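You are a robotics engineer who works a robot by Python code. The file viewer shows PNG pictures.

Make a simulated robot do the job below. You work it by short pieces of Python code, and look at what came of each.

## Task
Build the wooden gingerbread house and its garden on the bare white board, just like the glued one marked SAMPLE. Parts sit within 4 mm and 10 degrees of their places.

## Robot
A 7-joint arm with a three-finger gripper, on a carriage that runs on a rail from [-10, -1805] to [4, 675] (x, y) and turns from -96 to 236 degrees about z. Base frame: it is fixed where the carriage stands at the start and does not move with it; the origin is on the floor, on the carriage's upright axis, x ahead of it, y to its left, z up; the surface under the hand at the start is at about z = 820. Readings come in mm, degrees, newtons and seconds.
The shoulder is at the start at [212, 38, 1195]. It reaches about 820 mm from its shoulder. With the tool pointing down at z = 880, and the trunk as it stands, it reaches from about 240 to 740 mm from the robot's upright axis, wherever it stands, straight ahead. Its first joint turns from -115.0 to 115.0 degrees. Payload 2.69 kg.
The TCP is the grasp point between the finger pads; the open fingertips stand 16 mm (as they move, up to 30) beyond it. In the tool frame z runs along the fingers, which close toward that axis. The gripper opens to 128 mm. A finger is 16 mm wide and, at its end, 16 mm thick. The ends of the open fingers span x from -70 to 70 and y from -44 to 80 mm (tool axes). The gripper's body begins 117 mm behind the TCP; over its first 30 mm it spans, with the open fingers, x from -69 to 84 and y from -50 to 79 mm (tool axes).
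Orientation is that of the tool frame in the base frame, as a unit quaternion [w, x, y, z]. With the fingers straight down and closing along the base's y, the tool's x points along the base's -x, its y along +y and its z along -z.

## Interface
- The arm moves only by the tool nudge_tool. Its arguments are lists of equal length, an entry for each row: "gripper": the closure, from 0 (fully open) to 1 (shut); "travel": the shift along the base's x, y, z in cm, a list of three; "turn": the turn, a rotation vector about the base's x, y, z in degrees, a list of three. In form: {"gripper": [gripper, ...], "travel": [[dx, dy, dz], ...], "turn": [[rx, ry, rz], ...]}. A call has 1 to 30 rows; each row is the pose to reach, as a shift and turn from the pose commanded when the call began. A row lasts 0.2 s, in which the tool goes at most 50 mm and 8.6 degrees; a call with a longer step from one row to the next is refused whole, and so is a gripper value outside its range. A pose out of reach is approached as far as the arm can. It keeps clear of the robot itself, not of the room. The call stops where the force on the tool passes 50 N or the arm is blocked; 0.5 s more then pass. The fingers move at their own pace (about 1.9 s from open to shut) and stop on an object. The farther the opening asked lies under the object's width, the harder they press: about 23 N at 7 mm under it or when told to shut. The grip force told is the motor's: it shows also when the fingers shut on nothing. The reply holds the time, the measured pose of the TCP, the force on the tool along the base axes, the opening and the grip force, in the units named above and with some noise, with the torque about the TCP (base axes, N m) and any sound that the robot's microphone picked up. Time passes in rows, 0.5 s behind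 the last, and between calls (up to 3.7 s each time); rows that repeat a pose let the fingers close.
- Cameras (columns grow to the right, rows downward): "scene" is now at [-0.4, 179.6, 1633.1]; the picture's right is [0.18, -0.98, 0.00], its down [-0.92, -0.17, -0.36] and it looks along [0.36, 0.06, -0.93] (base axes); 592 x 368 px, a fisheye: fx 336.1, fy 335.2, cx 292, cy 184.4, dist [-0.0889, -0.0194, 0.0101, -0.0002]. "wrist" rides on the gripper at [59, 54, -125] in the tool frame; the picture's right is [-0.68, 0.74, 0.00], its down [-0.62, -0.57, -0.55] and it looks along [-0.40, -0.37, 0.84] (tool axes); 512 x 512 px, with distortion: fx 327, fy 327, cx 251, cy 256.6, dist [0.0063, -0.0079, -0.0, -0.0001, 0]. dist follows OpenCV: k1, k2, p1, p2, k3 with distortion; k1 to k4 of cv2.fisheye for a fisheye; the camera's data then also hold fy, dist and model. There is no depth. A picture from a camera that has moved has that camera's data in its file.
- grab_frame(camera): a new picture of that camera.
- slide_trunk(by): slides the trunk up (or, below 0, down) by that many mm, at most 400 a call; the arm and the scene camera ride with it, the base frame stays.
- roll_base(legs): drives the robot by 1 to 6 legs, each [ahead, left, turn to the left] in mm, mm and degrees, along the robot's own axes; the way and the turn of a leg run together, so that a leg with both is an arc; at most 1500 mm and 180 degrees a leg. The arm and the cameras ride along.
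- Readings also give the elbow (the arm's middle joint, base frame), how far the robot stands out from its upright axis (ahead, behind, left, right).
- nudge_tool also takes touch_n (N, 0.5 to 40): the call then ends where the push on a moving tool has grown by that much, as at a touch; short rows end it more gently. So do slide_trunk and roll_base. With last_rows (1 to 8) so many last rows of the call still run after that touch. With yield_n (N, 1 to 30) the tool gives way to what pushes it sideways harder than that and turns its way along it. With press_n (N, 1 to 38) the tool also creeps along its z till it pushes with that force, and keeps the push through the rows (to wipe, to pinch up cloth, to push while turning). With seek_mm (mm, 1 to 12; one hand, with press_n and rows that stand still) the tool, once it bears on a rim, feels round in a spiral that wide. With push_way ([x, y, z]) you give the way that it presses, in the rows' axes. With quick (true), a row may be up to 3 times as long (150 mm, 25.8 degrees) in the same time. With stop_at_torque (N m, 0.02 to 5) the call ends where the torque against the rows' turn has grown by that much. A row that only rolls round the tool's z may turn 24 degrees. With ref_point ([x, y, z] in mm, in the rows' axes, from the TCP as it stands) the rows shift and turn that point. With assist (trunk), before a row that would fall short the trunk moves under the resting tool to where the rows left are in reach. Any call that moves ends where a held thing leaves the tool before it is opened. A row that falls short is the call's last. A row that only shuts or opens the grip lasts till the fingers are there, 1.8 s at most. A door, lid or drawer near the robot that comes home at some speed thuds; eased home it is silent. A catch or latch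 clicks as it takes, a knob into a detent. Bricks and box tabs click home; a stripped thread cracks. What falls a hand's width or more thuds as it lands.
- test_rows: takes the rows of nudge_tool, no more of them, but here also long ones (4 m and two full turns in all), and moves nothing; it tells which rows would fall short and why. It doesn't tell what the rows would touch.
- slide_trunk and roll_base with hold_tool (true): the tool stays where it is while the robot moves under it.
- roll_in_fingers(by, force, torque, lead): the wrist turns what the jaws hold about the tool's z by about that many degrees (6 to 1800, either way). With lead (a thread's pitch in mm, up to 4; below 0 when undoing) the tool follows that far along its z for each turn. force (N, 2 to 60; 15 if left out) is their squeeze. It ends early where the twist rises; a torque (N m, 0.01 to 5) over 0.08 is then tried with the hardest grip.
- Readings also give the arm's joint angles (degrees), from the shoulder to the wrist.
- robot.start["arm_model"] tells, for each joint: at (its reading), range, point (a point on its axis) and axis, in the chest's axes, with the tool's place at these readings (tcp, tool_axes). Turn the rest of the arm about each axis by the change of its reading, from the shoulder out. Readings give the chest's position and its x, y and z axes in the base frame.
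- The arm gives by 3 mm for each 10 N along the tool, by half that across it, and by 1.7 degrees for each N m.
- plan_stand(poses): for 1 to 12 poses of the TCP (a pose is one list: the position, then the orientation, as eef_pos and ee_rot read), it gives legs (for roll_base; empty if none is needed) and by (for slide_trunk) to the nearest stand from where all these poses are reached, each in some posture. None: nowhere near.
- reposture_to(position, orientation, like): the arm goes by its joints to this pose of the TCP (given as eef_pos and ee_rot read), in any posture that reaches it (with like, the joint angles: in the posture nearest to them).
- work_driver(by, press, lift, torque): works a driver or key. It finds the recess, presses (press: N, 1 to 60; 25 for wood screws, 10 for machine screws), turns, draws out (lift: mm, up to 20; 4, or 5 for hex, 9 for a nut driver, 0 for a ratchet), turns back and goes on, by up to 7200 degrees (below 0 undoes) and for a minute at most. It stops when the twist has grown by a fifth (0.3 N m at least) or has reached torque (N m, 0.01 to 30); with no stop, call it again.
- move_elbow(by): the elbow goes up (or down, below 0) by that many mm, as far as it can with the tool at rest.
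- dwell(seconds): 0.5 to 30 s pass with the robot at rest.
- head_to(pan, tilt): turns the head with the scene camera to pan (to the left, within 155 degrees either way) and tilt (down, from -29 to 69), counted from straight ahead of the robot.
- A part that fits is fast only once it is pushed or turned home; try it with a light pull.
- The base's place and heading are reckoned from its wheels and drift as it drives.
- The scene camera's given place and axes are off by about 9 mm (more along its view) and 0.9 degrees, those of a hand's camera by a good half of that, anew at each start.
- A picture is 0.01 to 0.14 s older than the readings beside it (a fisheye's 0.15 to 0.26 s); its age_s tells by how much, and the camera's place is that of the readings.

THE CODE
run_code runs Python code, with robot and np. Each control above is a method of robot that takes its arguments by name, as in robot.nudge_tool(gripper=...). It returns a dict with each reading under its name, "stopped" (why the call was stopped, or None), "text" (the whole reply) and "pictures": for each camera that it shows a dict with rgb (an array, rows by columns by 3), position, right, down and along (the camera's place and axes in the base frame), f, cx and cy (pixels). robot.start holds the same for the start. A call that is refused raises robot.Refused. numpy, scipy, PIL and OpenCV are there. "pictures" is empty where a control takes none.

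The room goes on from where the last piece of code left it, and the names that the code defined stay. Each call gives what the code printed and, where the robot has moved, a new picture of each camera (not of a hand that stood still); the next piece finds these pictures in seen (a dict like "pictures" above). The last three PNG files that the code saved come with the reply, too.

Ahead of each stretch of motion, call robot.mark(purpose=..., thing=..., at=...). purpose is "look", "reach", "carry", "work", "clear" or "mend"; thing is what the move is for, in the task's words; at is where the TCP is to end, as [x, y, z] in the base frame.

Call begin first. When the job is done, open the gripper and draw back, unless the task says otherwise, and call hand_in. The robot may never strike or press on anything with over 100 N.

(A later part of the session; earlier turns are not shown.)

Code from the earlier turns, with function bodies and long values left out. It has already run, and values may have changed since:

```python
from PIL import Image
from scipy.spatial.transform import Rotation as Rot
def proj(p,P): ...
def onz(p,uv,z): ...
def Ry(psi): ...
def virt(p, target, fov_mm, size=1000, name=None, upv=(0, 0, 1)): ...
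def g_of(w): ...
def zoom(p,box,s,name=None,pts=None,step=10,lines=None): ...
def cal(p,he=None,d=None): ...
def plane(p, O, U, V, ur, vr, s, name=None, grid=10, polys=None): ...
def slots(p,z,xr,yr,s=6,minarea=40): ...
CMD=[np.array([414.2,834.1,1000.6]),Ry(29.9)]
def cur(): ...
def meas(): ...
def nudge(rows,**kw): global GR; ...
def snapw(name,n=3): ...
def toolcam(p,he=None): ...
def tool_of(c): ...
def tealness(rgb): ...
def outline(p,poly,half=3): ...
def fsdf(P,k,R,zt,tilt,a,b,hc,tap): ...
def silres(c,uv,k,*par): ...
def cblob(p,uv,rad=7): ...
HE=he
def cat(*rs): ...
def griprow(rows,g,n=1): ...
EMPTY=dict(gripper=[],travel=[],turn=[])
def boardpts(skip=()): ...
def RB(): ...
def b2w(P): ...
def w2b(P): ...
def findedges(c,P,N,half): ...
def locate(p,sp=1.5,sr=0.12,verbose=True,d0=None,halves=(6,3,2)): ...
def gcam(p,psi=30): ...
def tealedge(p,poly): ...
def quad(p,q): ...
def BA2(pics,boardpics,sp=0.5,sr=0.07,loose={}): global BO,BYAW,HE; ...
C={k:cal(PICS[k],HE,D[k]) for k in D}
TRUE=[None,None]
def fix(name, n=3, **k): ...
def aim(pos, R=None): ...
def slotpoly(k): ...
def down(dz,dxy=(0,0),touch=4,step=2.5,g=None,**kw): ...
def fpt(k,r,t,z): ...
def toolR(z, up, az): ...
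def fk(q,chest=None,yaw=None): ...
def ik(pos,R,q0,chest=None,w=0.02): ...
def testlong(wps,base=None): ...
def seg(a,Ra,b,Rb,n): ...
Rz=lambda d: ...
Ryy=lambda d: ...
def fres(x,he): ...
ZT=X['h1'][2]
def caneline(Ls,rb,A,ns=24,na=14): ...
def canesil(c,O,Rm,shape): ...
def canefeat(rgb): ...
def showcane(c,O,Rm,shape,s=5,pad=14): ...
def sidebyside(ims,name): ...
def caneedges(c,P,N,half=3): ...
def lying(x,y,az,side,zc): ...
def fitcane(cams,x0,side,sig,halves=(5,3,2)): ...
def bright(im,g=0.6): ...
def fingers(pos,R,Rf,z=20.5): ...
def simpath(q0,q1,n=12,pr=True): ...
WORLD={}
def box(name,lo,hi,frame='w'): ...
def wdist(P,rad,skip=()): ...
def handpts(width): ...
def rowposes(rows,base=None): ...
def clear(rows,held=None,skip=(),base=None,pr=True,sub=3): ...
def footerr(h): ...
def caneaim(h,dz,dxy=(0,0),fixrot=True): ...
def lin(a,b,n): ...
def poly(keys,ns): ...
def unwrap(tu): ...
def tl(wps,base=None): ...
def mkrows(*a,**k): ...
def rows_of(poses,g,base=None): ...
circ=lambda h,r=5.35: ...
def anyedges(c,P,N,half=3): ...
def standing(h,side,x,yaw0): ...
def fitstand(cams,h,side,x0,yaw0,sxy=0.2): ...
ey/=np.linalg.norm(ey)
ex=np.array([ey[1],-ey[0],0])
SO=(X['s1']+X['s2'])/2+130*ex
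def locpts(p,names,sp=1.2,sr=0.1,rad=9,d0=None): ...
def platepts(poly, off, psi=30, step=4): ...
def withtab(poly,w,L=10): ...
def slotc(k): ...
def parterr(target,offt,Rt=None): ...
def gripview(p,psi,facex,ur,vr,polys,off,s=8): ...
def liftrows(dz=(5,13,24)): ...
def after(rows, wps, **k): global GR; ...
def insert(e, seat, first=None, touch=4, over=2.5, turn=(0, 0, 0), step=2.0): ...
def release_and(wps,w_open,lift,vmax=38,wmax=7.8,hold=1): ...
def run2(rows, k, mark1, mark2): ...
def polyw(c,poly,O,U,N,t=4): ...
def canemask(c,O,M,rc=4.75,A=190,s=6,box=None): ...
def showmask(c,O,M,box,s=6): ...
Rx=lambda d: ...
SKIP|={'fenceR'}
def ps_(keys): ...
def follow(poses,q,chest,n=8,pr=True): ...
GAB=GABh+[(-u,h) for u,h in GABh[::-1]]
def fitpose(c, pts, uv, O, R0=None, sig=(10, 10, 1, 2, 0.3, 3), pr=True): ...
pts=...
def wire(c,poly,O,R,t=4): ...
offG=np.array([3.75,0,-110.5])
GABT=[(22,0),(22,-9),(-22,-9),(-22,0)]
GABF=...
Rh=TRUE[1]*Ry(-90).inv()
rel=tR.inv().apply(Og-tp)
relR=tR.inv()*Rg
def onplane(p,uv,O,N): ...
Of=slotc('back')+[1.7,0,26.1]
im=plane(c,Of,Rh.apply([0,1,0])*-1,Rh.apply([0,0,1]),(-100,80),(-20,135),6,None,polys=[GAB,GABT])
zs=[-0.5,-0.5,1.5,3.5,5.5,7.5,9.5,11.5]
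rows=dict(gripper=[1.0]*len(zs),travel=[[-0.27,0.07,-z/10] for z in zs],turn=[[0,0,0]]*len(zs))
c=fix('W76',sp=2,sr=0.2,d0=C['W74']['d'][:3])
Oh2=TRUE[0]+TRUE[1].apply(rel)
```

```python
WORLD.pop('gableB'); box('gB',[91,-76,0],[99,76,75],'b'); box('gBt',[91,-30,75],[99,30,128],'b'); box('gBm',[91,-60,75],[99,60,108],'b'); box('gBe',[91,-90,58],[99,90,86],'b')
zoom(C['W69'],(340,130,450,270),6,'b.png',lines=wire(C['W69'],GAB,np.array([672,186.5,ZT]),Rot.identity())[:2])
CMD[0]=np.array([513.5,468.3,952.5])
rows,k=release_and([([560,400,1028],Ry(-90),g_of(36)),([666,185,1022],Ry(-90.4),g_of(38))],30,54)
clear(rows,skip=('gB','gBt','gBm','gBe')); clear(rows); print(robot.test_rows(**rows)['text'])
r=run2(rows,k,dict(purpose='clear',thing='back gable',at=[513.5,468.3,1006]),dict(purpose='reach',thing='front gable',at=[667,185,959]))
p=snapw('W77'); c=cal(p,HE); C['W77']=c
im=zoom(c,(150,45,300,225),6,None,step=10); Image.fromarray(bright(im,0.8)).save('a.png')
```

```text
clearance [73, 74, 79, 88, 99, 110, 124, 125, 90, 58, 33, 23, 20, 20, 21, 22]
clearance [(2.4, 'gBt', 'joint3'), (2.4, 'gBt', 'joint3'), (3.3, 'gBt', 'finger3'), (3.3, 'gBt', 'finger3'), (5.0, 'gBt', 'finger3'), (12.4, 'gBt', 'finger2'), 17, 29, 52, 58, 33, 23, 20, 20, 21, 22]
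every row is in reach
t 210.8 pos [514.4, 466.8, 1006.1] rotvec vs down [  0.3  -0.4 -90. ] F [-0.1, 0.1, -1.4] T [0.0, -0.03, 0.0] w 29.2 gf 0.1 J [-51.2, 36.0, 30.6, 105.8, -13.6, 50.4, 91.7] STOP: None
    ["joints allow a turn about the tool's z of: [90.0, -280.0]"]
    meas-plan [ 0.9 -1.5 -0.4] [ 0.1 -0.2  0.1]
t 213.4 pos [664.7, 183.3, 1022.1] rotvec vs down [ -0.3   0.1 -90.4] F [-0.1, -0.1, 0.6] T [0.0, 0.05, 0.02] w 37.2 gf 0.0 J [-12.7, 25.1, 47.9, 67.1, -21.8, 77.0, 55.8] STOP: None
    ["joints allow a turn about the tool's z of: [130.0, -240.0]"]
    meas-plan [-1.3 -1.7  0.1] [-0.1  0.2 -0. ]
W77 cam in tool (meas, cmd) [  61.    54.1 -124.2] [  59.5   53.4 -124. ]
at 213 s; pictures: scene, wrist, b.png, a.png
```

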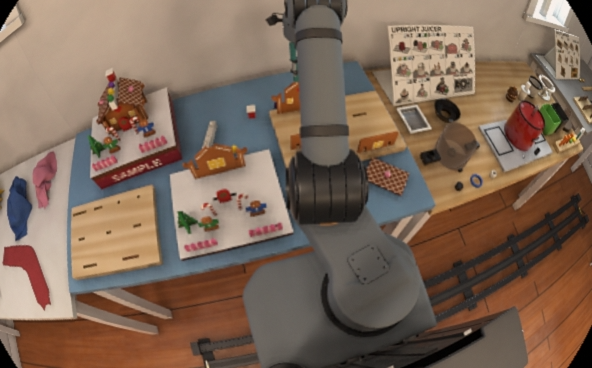

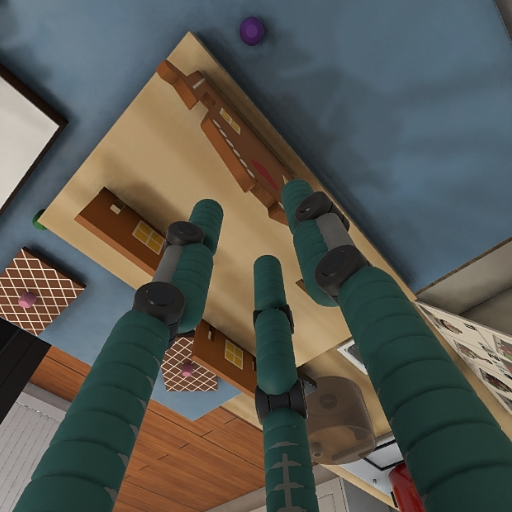

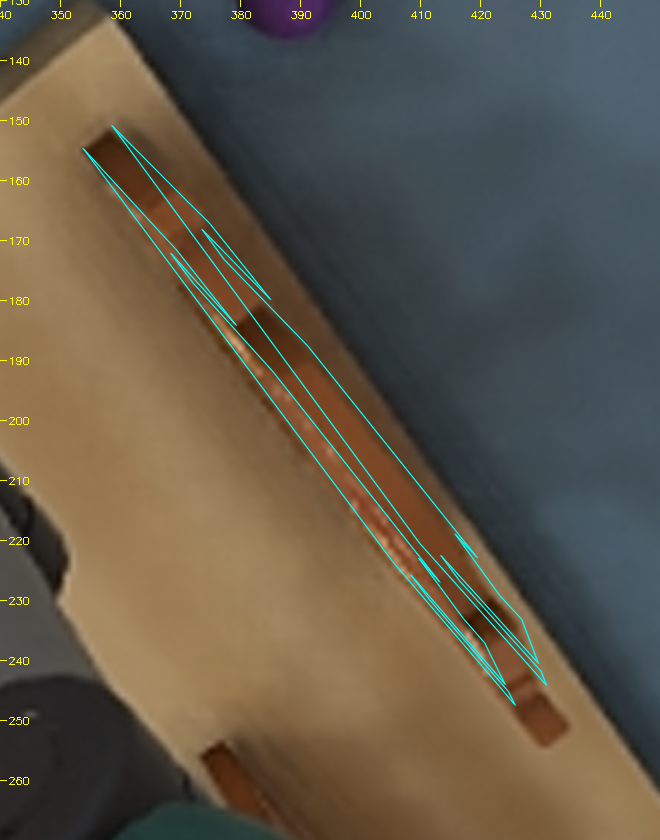

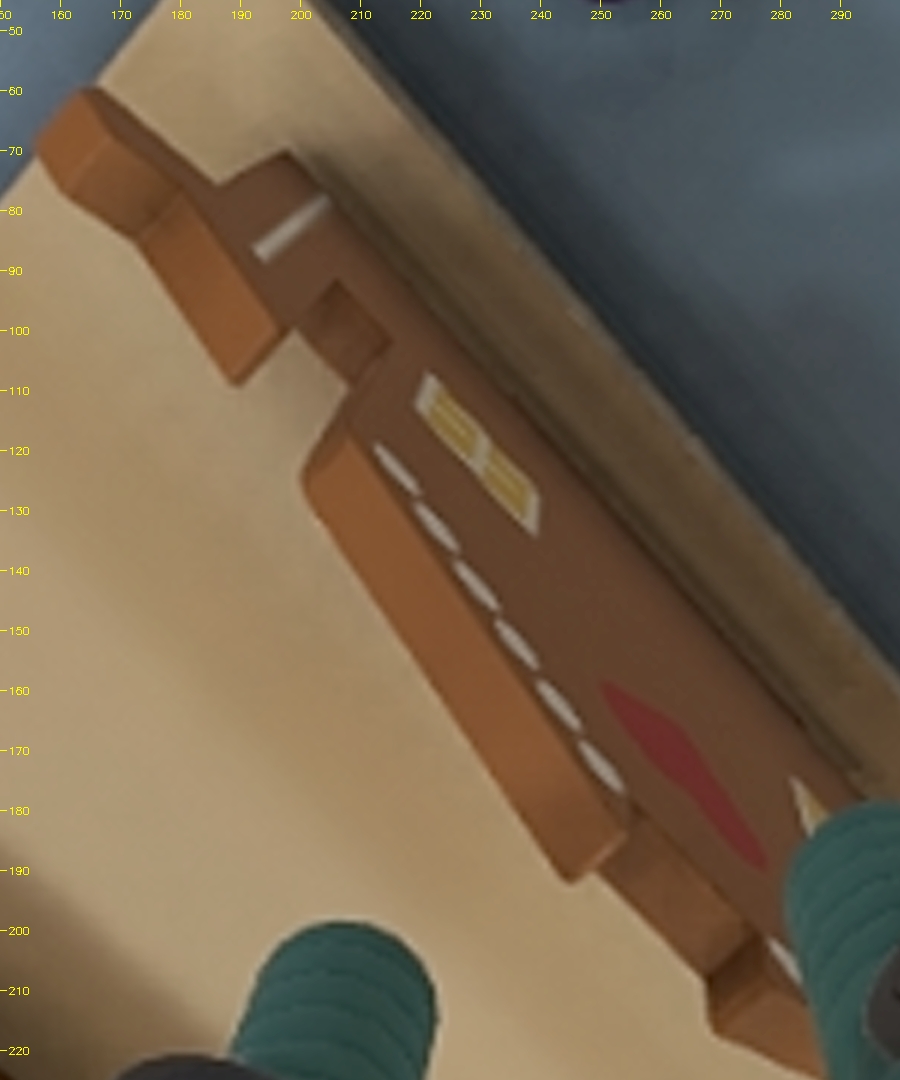

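```python
uv=np.array([(627,836),(570,885),(713,1033),(765,985),(299,478),(348,428),(237,387),(280,337),(288,150),(392,342),(337,280)])/6+[150,45]
Og,Rg=fitpose(C['W77'],pts,uv,np.array([670,186,ZT]))
TRUE[0],TRUE[1]=tool_of(C['W77']); gm=Og+Rg.apply([0,0,105]); print(gm,TRUE[0])
gF_=np.array([gm[0]-3.75,gm[1],Og[2]+111])
pc,Rk=aim(gF_,Ry(-90+Rg.as_rotvec(degrees=True)[2])); print(pc-CMD[0])
rows=mkrows([(pc+[0,0,42],Rk,g_of(37)),(pc,Rk,g_of(36))],30,7)
rows=griprow(rows,rows['gripper'][-1],1)
robot.mark(purpose='reach',thing='front gable',at=gF_.round(1).tolist())
r=nudge(rows)
p=snapw('W78'); c=cal(p,HE); C['W78']=c
zoom(c,(100,60,360,320),4,'a.png',lines=wire(c,GAB,Og,Rg),step=20)
print(tool_of(c)[0]-gF_)
```

```text
fit O [669.94 186.95 848.05] turn [-0.24  0.1  -0.42] res [1.2 1.7 1.7 1.2 1.1 1.  1.  1.3 0.2 0.4 0. ]
[670.11264922 187.39222226 953.05121737] [ 664.23582248  185.42112421 1021.02054958]
[  2.12682674   1.97109806 -61.96825555]
t 214.9 pos [668.8, 186.9, 959.7] rotvec vs down [  0.5  -0.4 -90.4] F [-0.7, -1.3, 0.2] T [0.0, -0.02, 0.0] w 36.0 gf 0.1 J [-15.0, 28.0, 53.9, 70.3, -17.2, 65.0, 59.0] STOP: None
    ["joints allow a turn about the tool's z of: [120.0, -240.0]"]
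    meas-plan [ 0.7 -0.1 -0.3] [ 0.1 -0.3  0. ]
W78 cam in tool (meas, cmd) [  59.1   54.  -125.7] [  58.9   54.1 -125.7]
[ 1.67878269 -0.13337091  1.01487029]
at 215 s; pictures: scene, wrist, a.png
```

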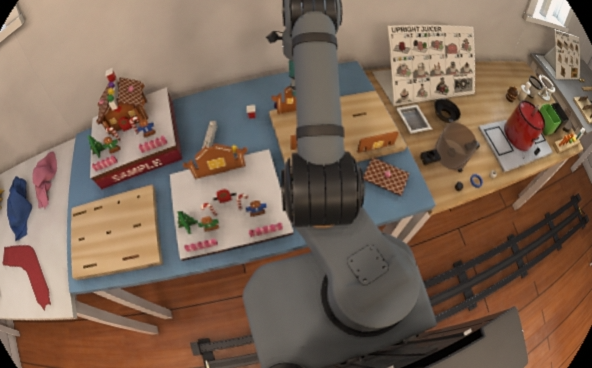

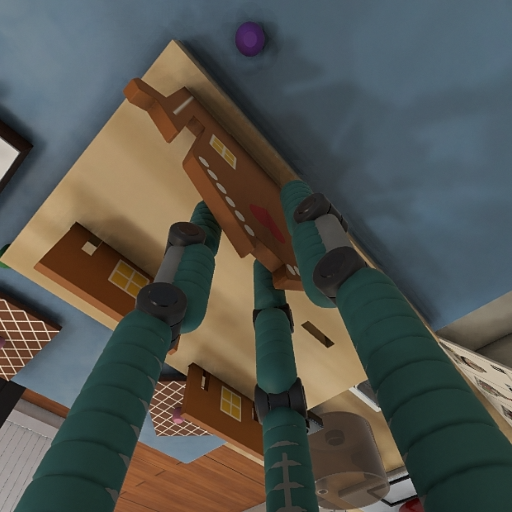

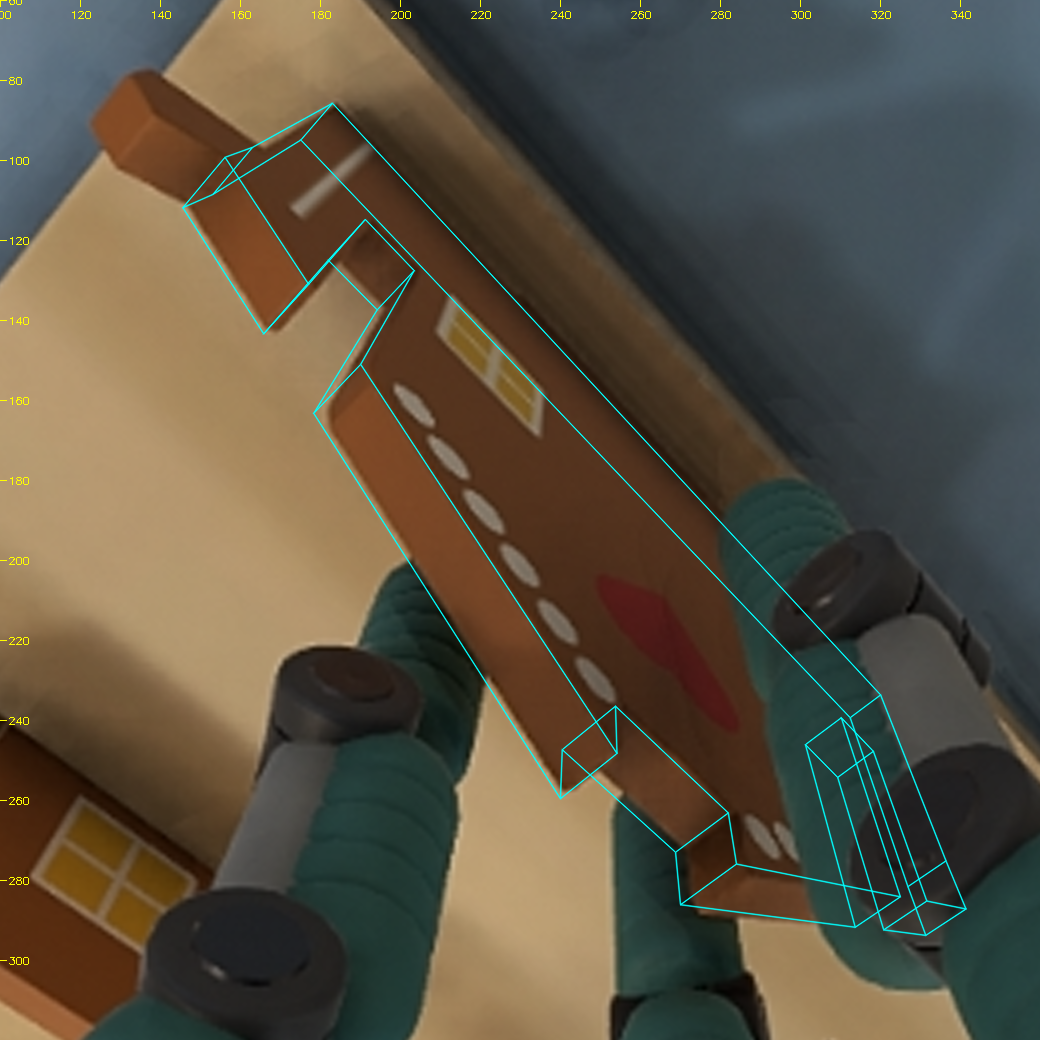

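```python
robot.mark(purpose='reach',thing='front gable',at=gF_.round(1).tolist())
r=nudge(griprow(EMPTY,1.0,2))
p=snapw('W79'); c=cal(p,HE); C['W79']=c
offG=np.array([3.75,0,-111.5]); GABF2=[(32,-9),(32,0)]+GABF[2:-2]+[(-32,0),(-32,-9)]
held=platepts(GABF2,offG,-90)
hovF=slotc('front')-offG+[2.5,0,21]
R_=Ry(-90.3)
rows=after(liftrows((5,14,28)),[([620,205,1046],R_,1),([500,262,1056],R_,1),([455,340,1050],R_,1),(hovF+[6,-20,42],R_,1),(hovF+[2,0,20],R_,1),(hovF,R_,1)],vmax=40)
rows=griprow(rows,1,1)
cl=clear(rows,held,skip=('gableF',)); t=robot.test_rows(**rows)['text']; print(t,hovF)
```

```text
t 216.1 pos [668.5, 186.9, 959.6] rotvec vs down [  0.5   0.  -90.5] F [-0.9, 0.2, 0.2] T [-0.02, 0.1, 0.01] w 15.4 gf 22.8 J [-14.9, 27.8, 54.0, 70.1, -17.3, 65.2, 58.9] STOP: None
    ['mean force: [-0.26, -0.38, 0.19]', "joints allow a turn about the tool's z of: [120.0, -240.0]"]
    meas-plan [ 0.4 -0.1 -0.4] [ 0.3 -0.  -0. ]
W79 cam in tool (meas, cmd) [  60.1   53.5 -125.1] [  59.3   53.9 -125. ]
clearance [(-10.8, 'trayR', 'held'), (-4.5, 'trayR', 'held'), (6.2, 'trayR', 'held'), 20, 41, 58, 25, (8.6, 'wall1', 'held'), (10.4, 'wall1', 'held'), 27, 35, 38, 24, (14.3, 'door', 'held'), (9.2, 'door', 'held'), (7.5, 'door', 'held'), (7.5, 'door', 'held')]
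every row is in reach [436.2062189  468.60555331 974.4045976 ]
at 216 s; pictures: scene, wrist
```

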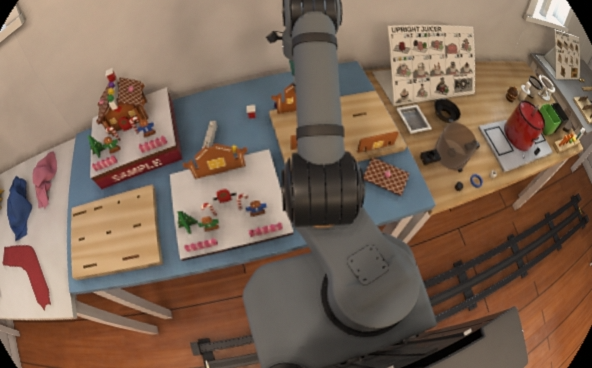

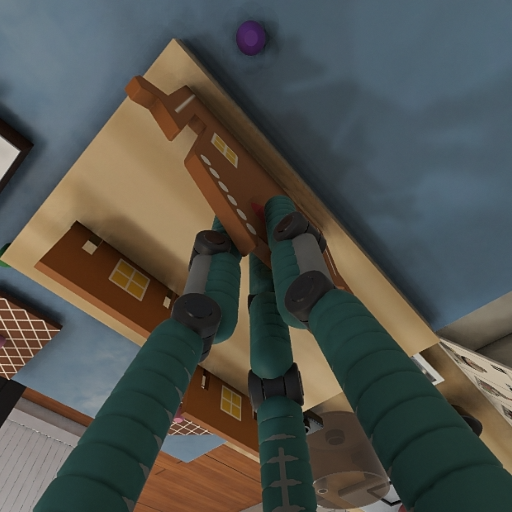

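```python
rows=after(liftrows((5,14,28)),[([620,205,1056],R_,1),([500,262,1068],R_,1),([455,340,1056],R_,1),(hovF+[6,-20,44],R_,1),(hovF+[2,0,20],R_,1),(hovF,R_,1)],vmax=40)
rows=griprow(rows,1,1)
robot.mark(purpose='carry',thing='front gable',at=(slotc('front')-offG).round(1).tolist())
r=nudge(rows)
c=fix('W80',sp=2,sr=0.2)
Oh=TRUE[0]+TRUE[1].apply(Ry(-90).inv().apply(offG)); Rh=TRUE[1]*Ry(-90).inv(); print(Oh-slotc('front'))
zoom(c,(100,60,360,320),4,'a.png',lines=wire(c,GAB,Oh,Rh)[:2]+[proj(c,slotpoly('front'))],step=20)
im=plane(c,Oh+Rh.apply([4,0,0]),Rh.apply([0,-1,0]),Rh.apply([0,0,1]),(-100,80),(-20,135),6,None,polys=[GAB,[(32,0),(32,-9),(-32,-9),(-32,0)]])
Image.fromarray(im).save('b.png')
```

```text
t 219.9 pos [434.6, 468.0, 975.6] rotvec vs down [  0.3  -0.3 -90.5] F [-0.4, -0.1, -1.1] T [-0.01, 0.0, 0.0] w 15.4 gf 22.8 J [-57.2, 40.7, 25.7, 126.3, -8.3, 32.1, 98.2] STOP: None
    ["joints allow a turn about the tool's z of: [80.0, -290.0]"]
    meas-plan [-1.6 -0.6  1.2] [-0.  -0.3 -0.2]
W80 cam in tool (meas, cmd) [  59.5   54.7 -124.5] [  58.7   52.6 -126. ]
locate: n 57 mad 0.06 d [-0.29  0.11  0.3   0.02 -0.05 -0.11 -0.01] tool [434.41 468.51 975.16] [  0.2   -0.26 -90.51]
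[ 1.26986921 -0.19469149 21.77802795]
at 220 s; pictures: scene, wrist, a.png, b.png
```

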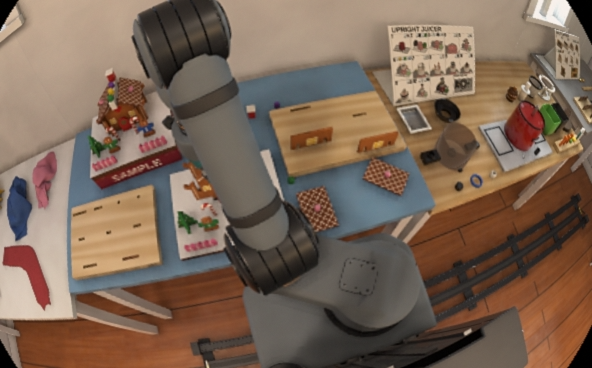

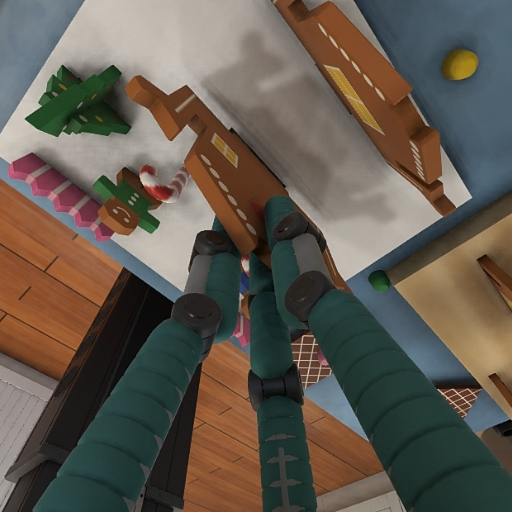

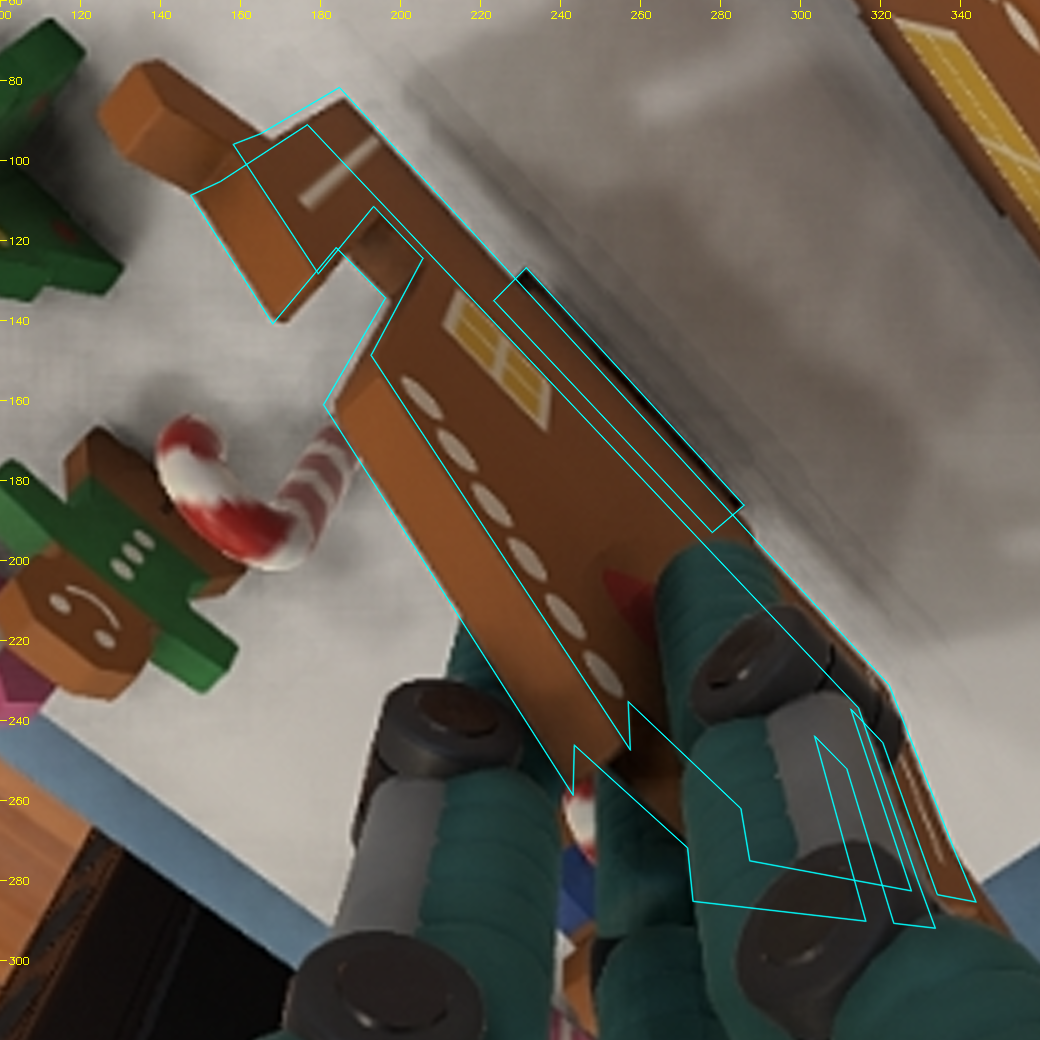

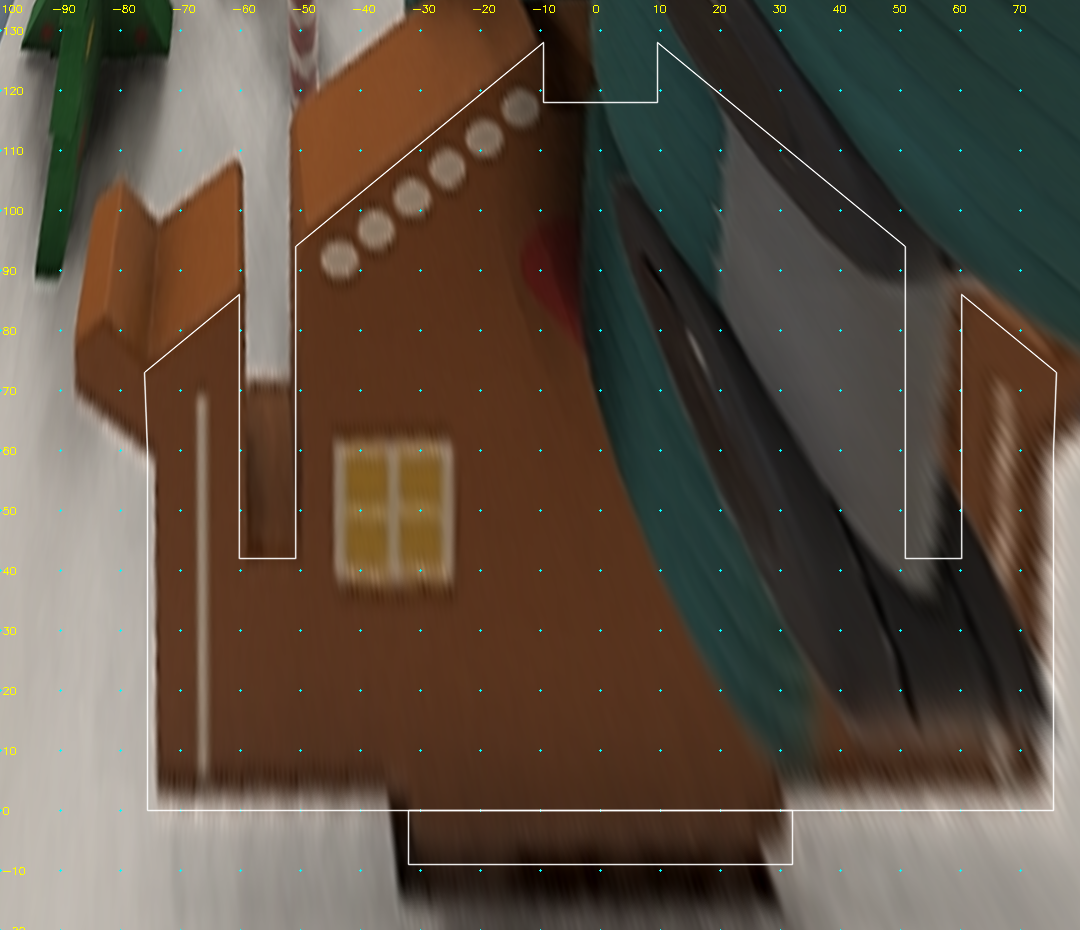

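```python
offG=np.array([3.25,-1.0,-111.5])
rows=dict(gripper=[1.0]*3,travel=[[-0.17,0.12,-z/10] for z in(5,10,10)],turn=[[0,0.1,0.1]]*3)
r=nudge(rows,touch_n=4)
c=fix('W81',sp=2,sr=0.2)
e=parterr(slotc('front'),Ry(-90).inv().apply(offG),RB()*Ry(-90))
```

```text
t 221.0 pos [434.0, 468.1, 964.0] rotvec vs down [  0.3  -0.1 -90.5] F [-0.2, 0.2, -0.8] T [0.01, 0.03, 0.0] w 15.4 gf 23.5 J [-57.6, 41.0, 27.7, 126.5, -7.8, 29.6, 99.1] STOP: None
    ["joints allow a turn about the tool's z of: [80.0, -290.0]"]
    meas-plan [-0.5 -1.7 -0.4] [ 0.1 -0.3 -0.3]
W81 cam in tool (meas, cmd) [  60.8   54.  -125.4] [  58.7   53.1 -125.4]
locate: n 44 mad 0.05 d [ 0.62  0.2  -0.08 -0.01 -0.01 -0.05 -0.  ] tool [434.17 469.79 964.17] [  0.14  -0.26 -90.49]
part-target [ 0.45 -0.   10.78] [-0.08 -0.26 -0.14]
at 221 s; pictures: scene, wrist
```

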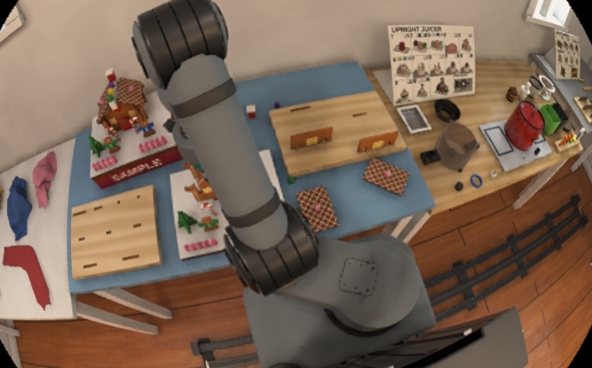

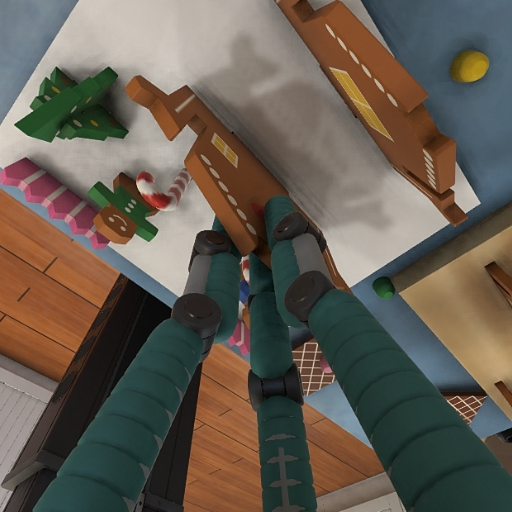

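```python
r=down(13.5,(-0.5,0),touch=5,step=2.25)
SKIP.add('front')
c=fix('W82',sp=2,sr=0.2)
e=parterr(slotc('front'),Ry(-90).inv().apply(offG),RB()*Ry(-90))
zoom(c,(100,0,500,320),2.6,'a.png',lines=wire(c,GAB,slotc('front'),RB())[:2]+wire(c,GAB,slotc('back'),RB())[:2],step=20)
```

```text
t 222.8 pos [433.5, 468.2, 953.6] rotvec vs down [  0.3  -0.3 -90.5] F [0.7, -0.6, -0.3] T [0.03, -0.05, -0.03] w 15.4 gf 23.0 J [-58.1, 41.8, 29.5, 126.7, -7.1, 27.2, 99.4] STOP: stopped in row 6: the force on the tool changed by as much as was asked; the commanded pose now lies on the row's line, as far along as the tool got
    ["joints allow a turn about the tool's z of: [80.0, -290.0]", "stopped in row 6: the force on the tool changed by as much as was asked; the commanded pose now lies on the row's line, as far along as the tool got"]
    meas-plan [-0.5 -1.6  2.7] [-0.  -0.4 -0.3]
W82 cam in tool (meas, cmd) [  60.1   54.4 -127. ] [  59.8   53.8 -127.4]
locate: n 41 mad 0.05 d [ 0.03  0.41 -1.   -0.06 -0.06 -0.08 -0.05] tool [433.55 469.64 954.27] [  0.28  -0.28 -90.46]
part-target [0.03 0.01 0.89] [ 0.   -0.36 -0.11]
at 223 s; pictures: scene, wrist, a.png
```

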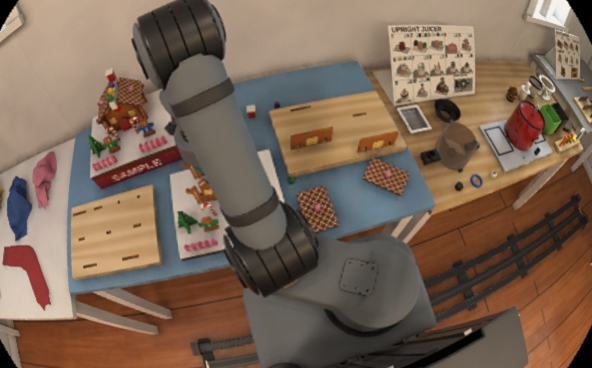

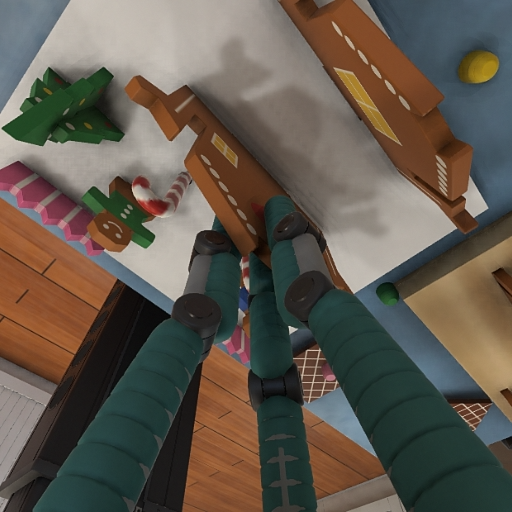

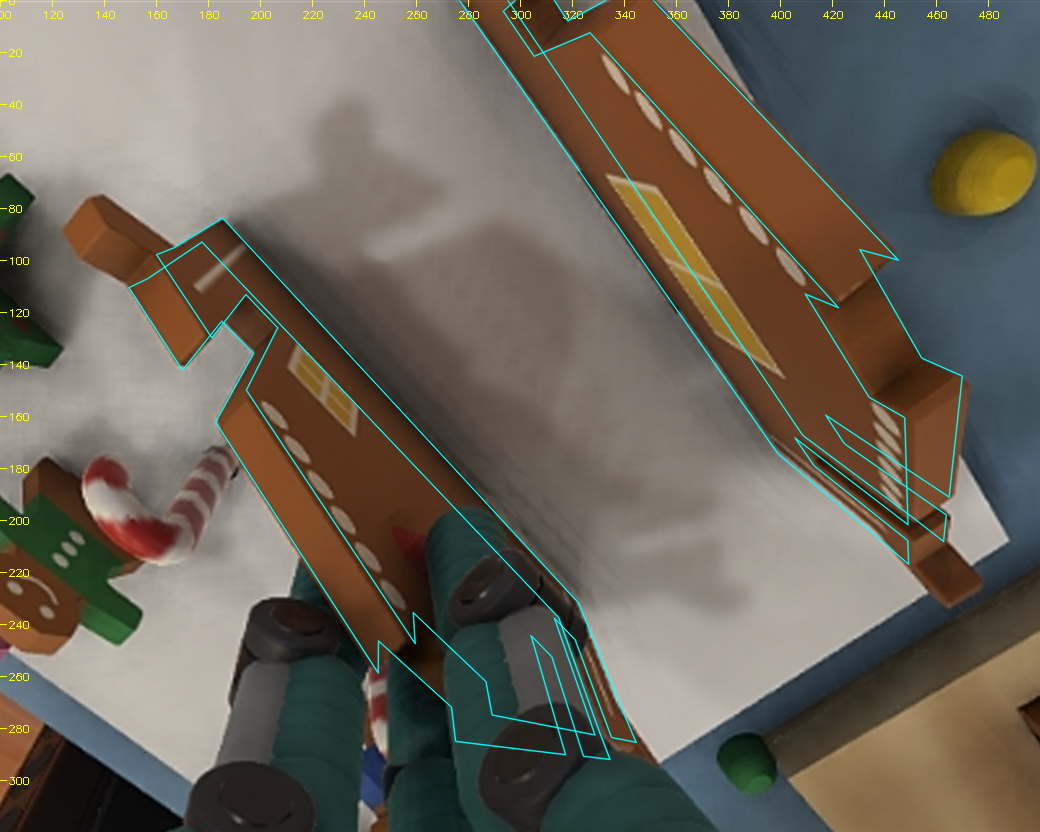

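```python
ims=[]
for k_,xf,yc in(('W78',535,198),('W79',535,198),('W71',535,198)):
    ims.append(plane(C[k_],[xf,yc,ZT],[0,1,0],[0,0,1],(-75,75),(-25,85),3.4,None))
sidebyside(ims,'a.png')
ims=[]
for k_,xf,yc in(('W73',473,18),('W78',473,18),('W70',473,18)):
    ims.append(plane(C[k_],[xf,yc,ZT],[0,1,0],[0,0,1],(-75,75),(-25,85),3.4,None))
sidebyside(ims,'b.png')
virt(C['W3'],SO+55*ex+np.array([0,0,70]),260,900,'c.png') ; print(SO,ex,ey)
```

```text
[724.86518179 734.98562597 900.41592454] [0.99722771 0.07441037 0.        ] [-0.07441037  0.99722771  0.        ]
at 223 s; pictures: a.png, b.png, c.png
```

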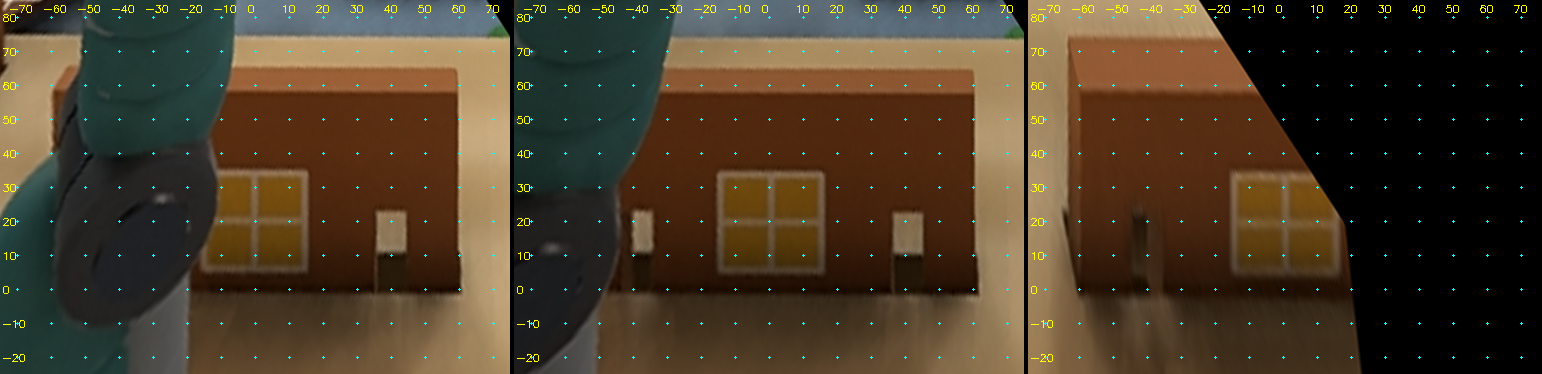

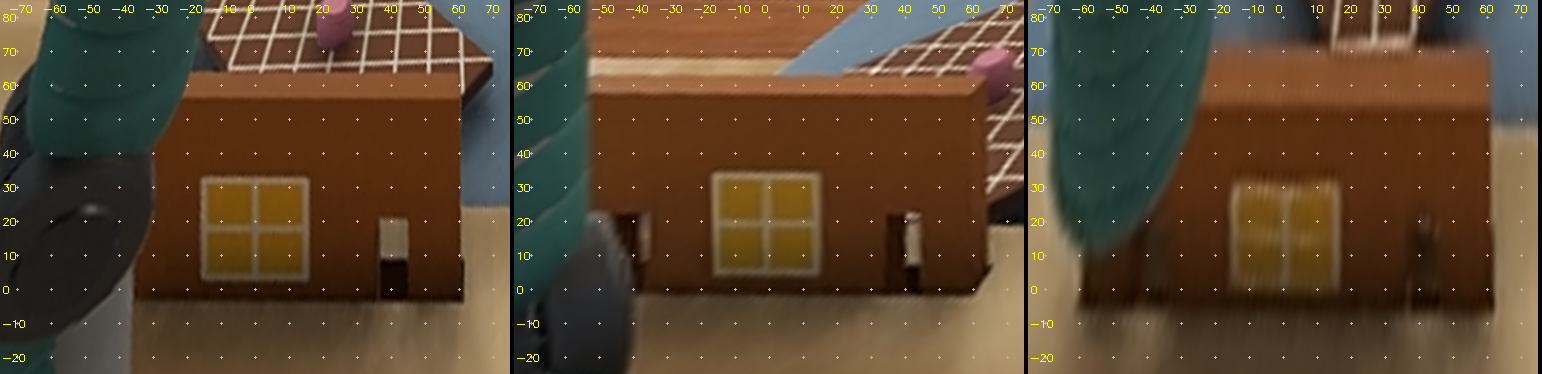

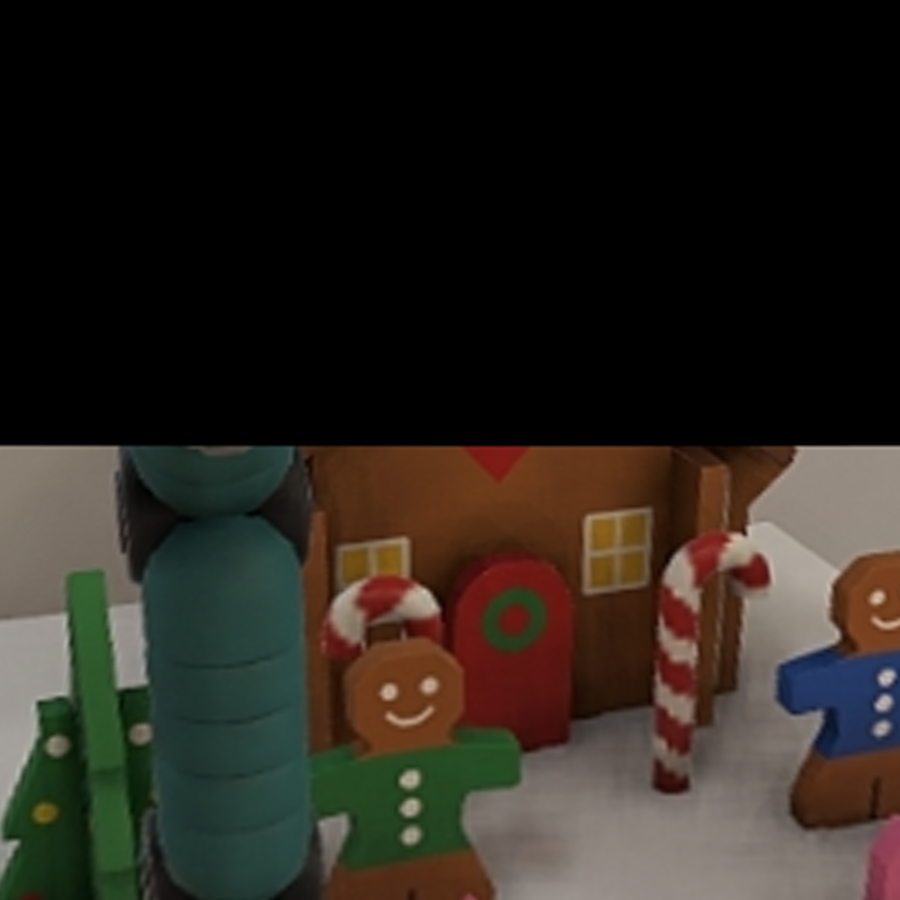

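```python
WORLD.pop('gableF'); box('gF',[11,-76,0],[19,76,75],'b'); box('gFt',[11,-30,75],[19,30,128],'b'); box('gFm',[11,-60,75],[19,60,108],'b'); box('gFe',[11,-90,58],[19,90,86],'b')
box('wall1',[526,138,848],[536,259,907]); box('wall2',[462,-43,848],[472,79,907])
CMD[0]=np.array([433.9,469.6,954.0])
rows,k=release_and([([470,350,1014],Ry(-90.4),g_of(36)),([527.3,198.3,962],Ry(-90.4),g_of(38))],30,54)
clear(rows); print(robot.test_rows(**rows)['text'])
r=run2(rows,k,dict(purpose='clear',thing='front gable',at=[434,469.6,1008]),dict(purpose='reach',thing='right side wall',at=[527.3,198.3,906]))
p=snapw('W83'); c=cal(p,HE); C['W83']=c
WAL=[(60,0),(60,78),(-60,78),(-60,0),(-44.7,0),(-44.7,42.7),(-35.3,42.7),(-35.3,0),(35.3,0),(35.3,42.7),(44.7,42.7),(44.7,0)]
Ow=np.array([531,198.3,ZT-19.5])
im=zoom(c,(140,60,340,280),5,None,step=10); Image.fromarray(bright(im,0.8)).save('a.png')
zoom(c,(140,60,340,280),5,'b.png',lines=wire(c,WAL,Ow,Rot.identity()))
```

```text
clearance [(2.0, 'gFt', 'joint3'), (2.1, 'gFt', 'joint3'), (3.0, 'gFt', 'finger3'), (3.0, 'gFt', 'finger3'), (5.6, 'gFt', 'finger3'), (12.3, 'gFt', 'finger2'), (12.3, 'gFt', 'finger2'), 17, 39, 60, 58, 43, 34, 29, 29]
every row is in reach
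t 224.7 pos [434.4, 468.6, 1006.6] rotvec vs down [ -0.1   0.1 -90.6] F [-0.2, 0.0, -0.2] T [0.02, -0.03, -0.01] w 30.6 gf 0.1 J [-56.0, 39.2, 20.3, 124.2, -10.4, 41.2, 95.7] STOP: None
    ["joints allow a turn about the tool's z of: [80.0, -290.0]"]
    meas-plan [ 0.5 -1.  -1.4] [ 0.   0.1 -0.4]
t 227.1 pos [526.8, 198.5, 960.5] rotvec vs down [  0.3   0.1 -90.3] F [-0.2, -0.4, 0.2] T [0.02, 0.01, 0.0] w 37.7 gf 0.1 J [-23.5, 43.5, 33.7, 114.1, -9.2, 37.2, 59.9] STOP: None
    ["joints allow a turn about the tool's z of: [120.0, -250.0]"]
    meas-plan [-0.5  0.2 -1.5] [ 0.2 -0.1  0.1]
W83 cam in tool (meas, cmd) [  59.6   55.  -126.2] [  59.4   54.3 -125. ]
at 227 s; pictures: scene, wrist, a.png, b.png
```

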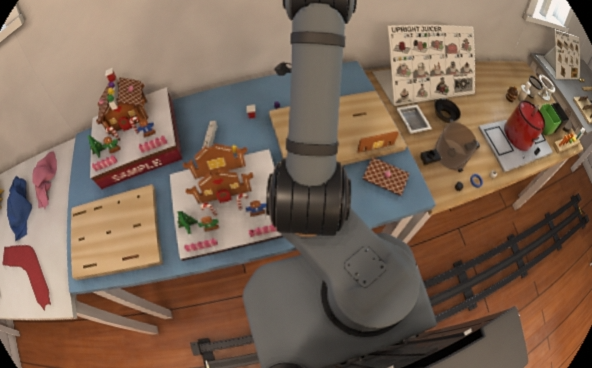

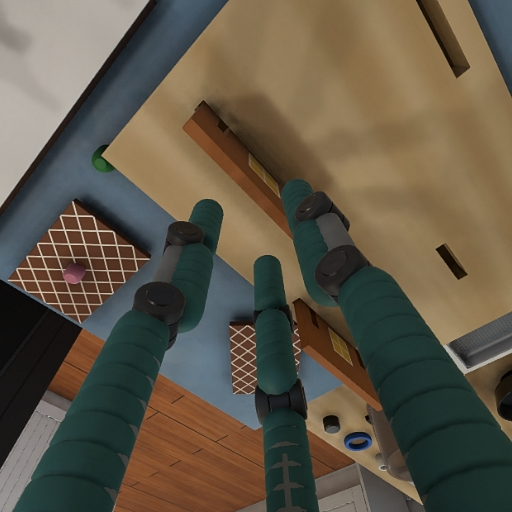

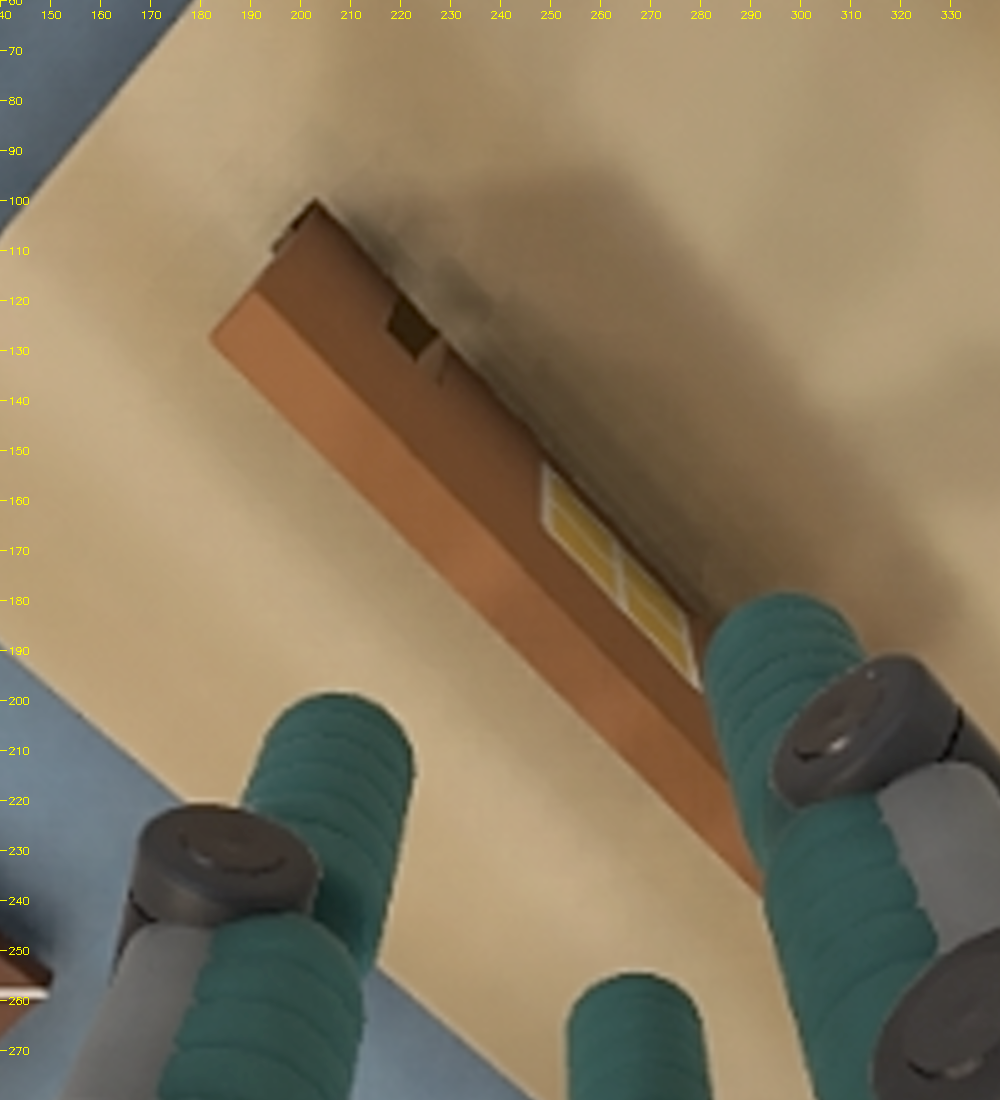

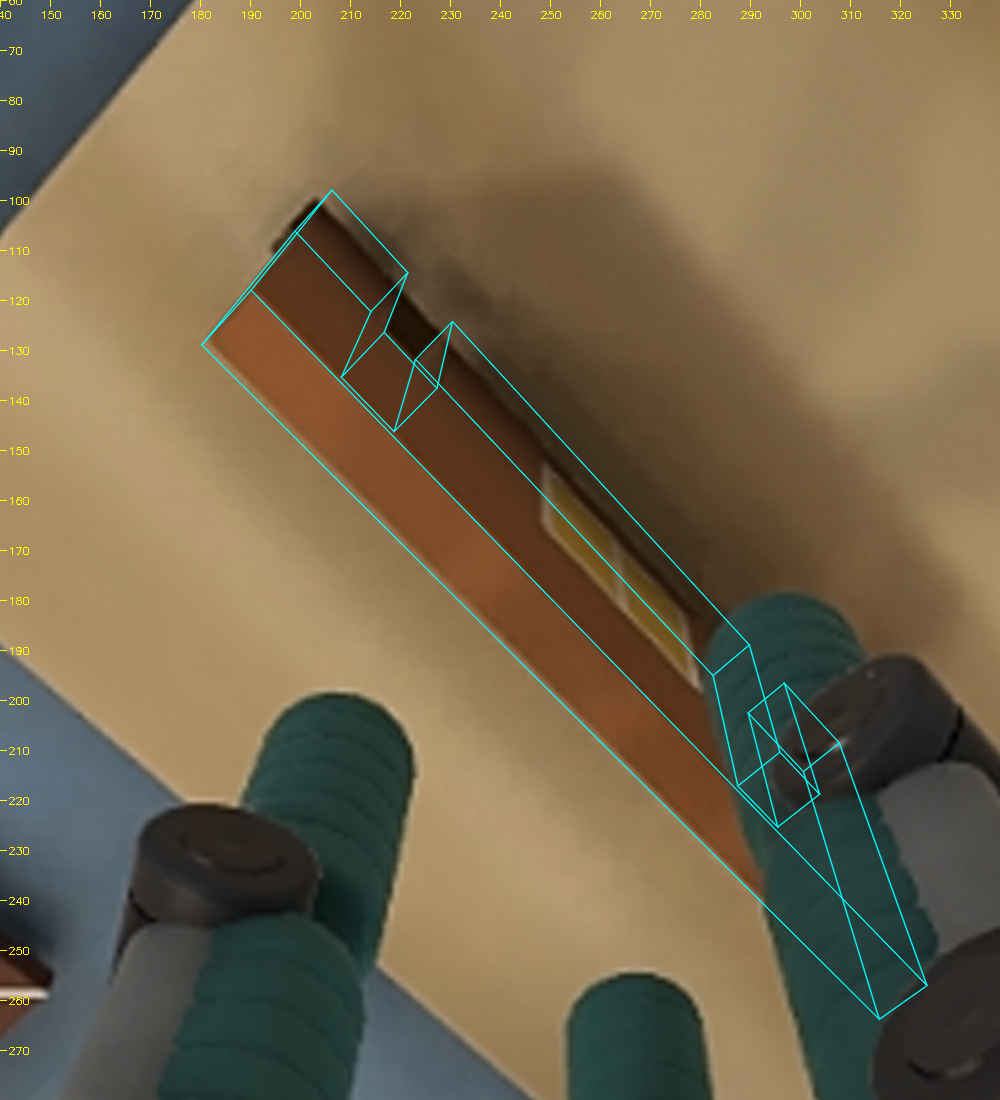

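```python
c=C['W83']; TRUE[0],TRUE[1]=tool_of(c)
q=onz(c,np.array([(191.3,117.8),(181.7,127.5),(292,239),(284,214.5)]),ZT+58.5); print(q.round(2))
print(onplane(c,[(263.3,169),(265,181.5)],[535.3,0,0],np.array([1.,0,0])).round(2))
Ow=np.array([531.35,198.1,ZT-19.5])
gW=np.array([Ow[0]-3.75,Ow[1],ZT+58.5-1])
pc,Rk=aim(gW,Ry(-90.35)); print(pc-CMD[0])
rows=mkrows([(pc+[0,0,36],Rk,g_of(37)),(pc,Rk,g_of(36))],28,7)
rows=griprow(rows,rows['gripper'][-1],1)
robot.mark(purpose='reach',thing='right side wall',at=gW.round(1).tolist())
r=nudge(rows)
p=snapw('W84'); c=cal(p,HE); C['W84']=c
zoom(c,(120,100,360,340),4,'a.png',lines=wire(c,WAL,Ow,Rot.identity()),step=20)
print(tool_of(c)[0]-gW)
```

```text
[[535.51 257.93 906.58]
 [528.11 258.23 906.58]
 [527.54 164.53 906.58]
 [535.03 181.52 906.58]]
[[535.3  198.22 856.  ]
 [535.3  197.95 881.54]]
[  0.31201595  -0.76229989 -55.93994043]
t 228.1 pos [528.1, 196.0, 905.4] rotvec vs down [  0.1   0.3 -90.2] F [-0.5, 0.4, -0.8] T [0.02, -0.04, -0.03] w 36.5 gf 0.2 J [-24.4, 44.6, 43.2, 113.6, -6.4, 27.0, 62.1] STOP: None
    ["joints allow a turn about the tool's z of: [120.0, -250.0]"]
    meas-plan [ 0.5 -1.5 -0.7] [0.4 0.  0.3]
W84 cam in tool (meas, cmd) [  60.7   54.6 -125.6] [  58.6   54.8 -125.3]
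[ 0.67395386 -0.22366763  0.00867618]
at 228 s; pictures: scene, wrist, a.png
```

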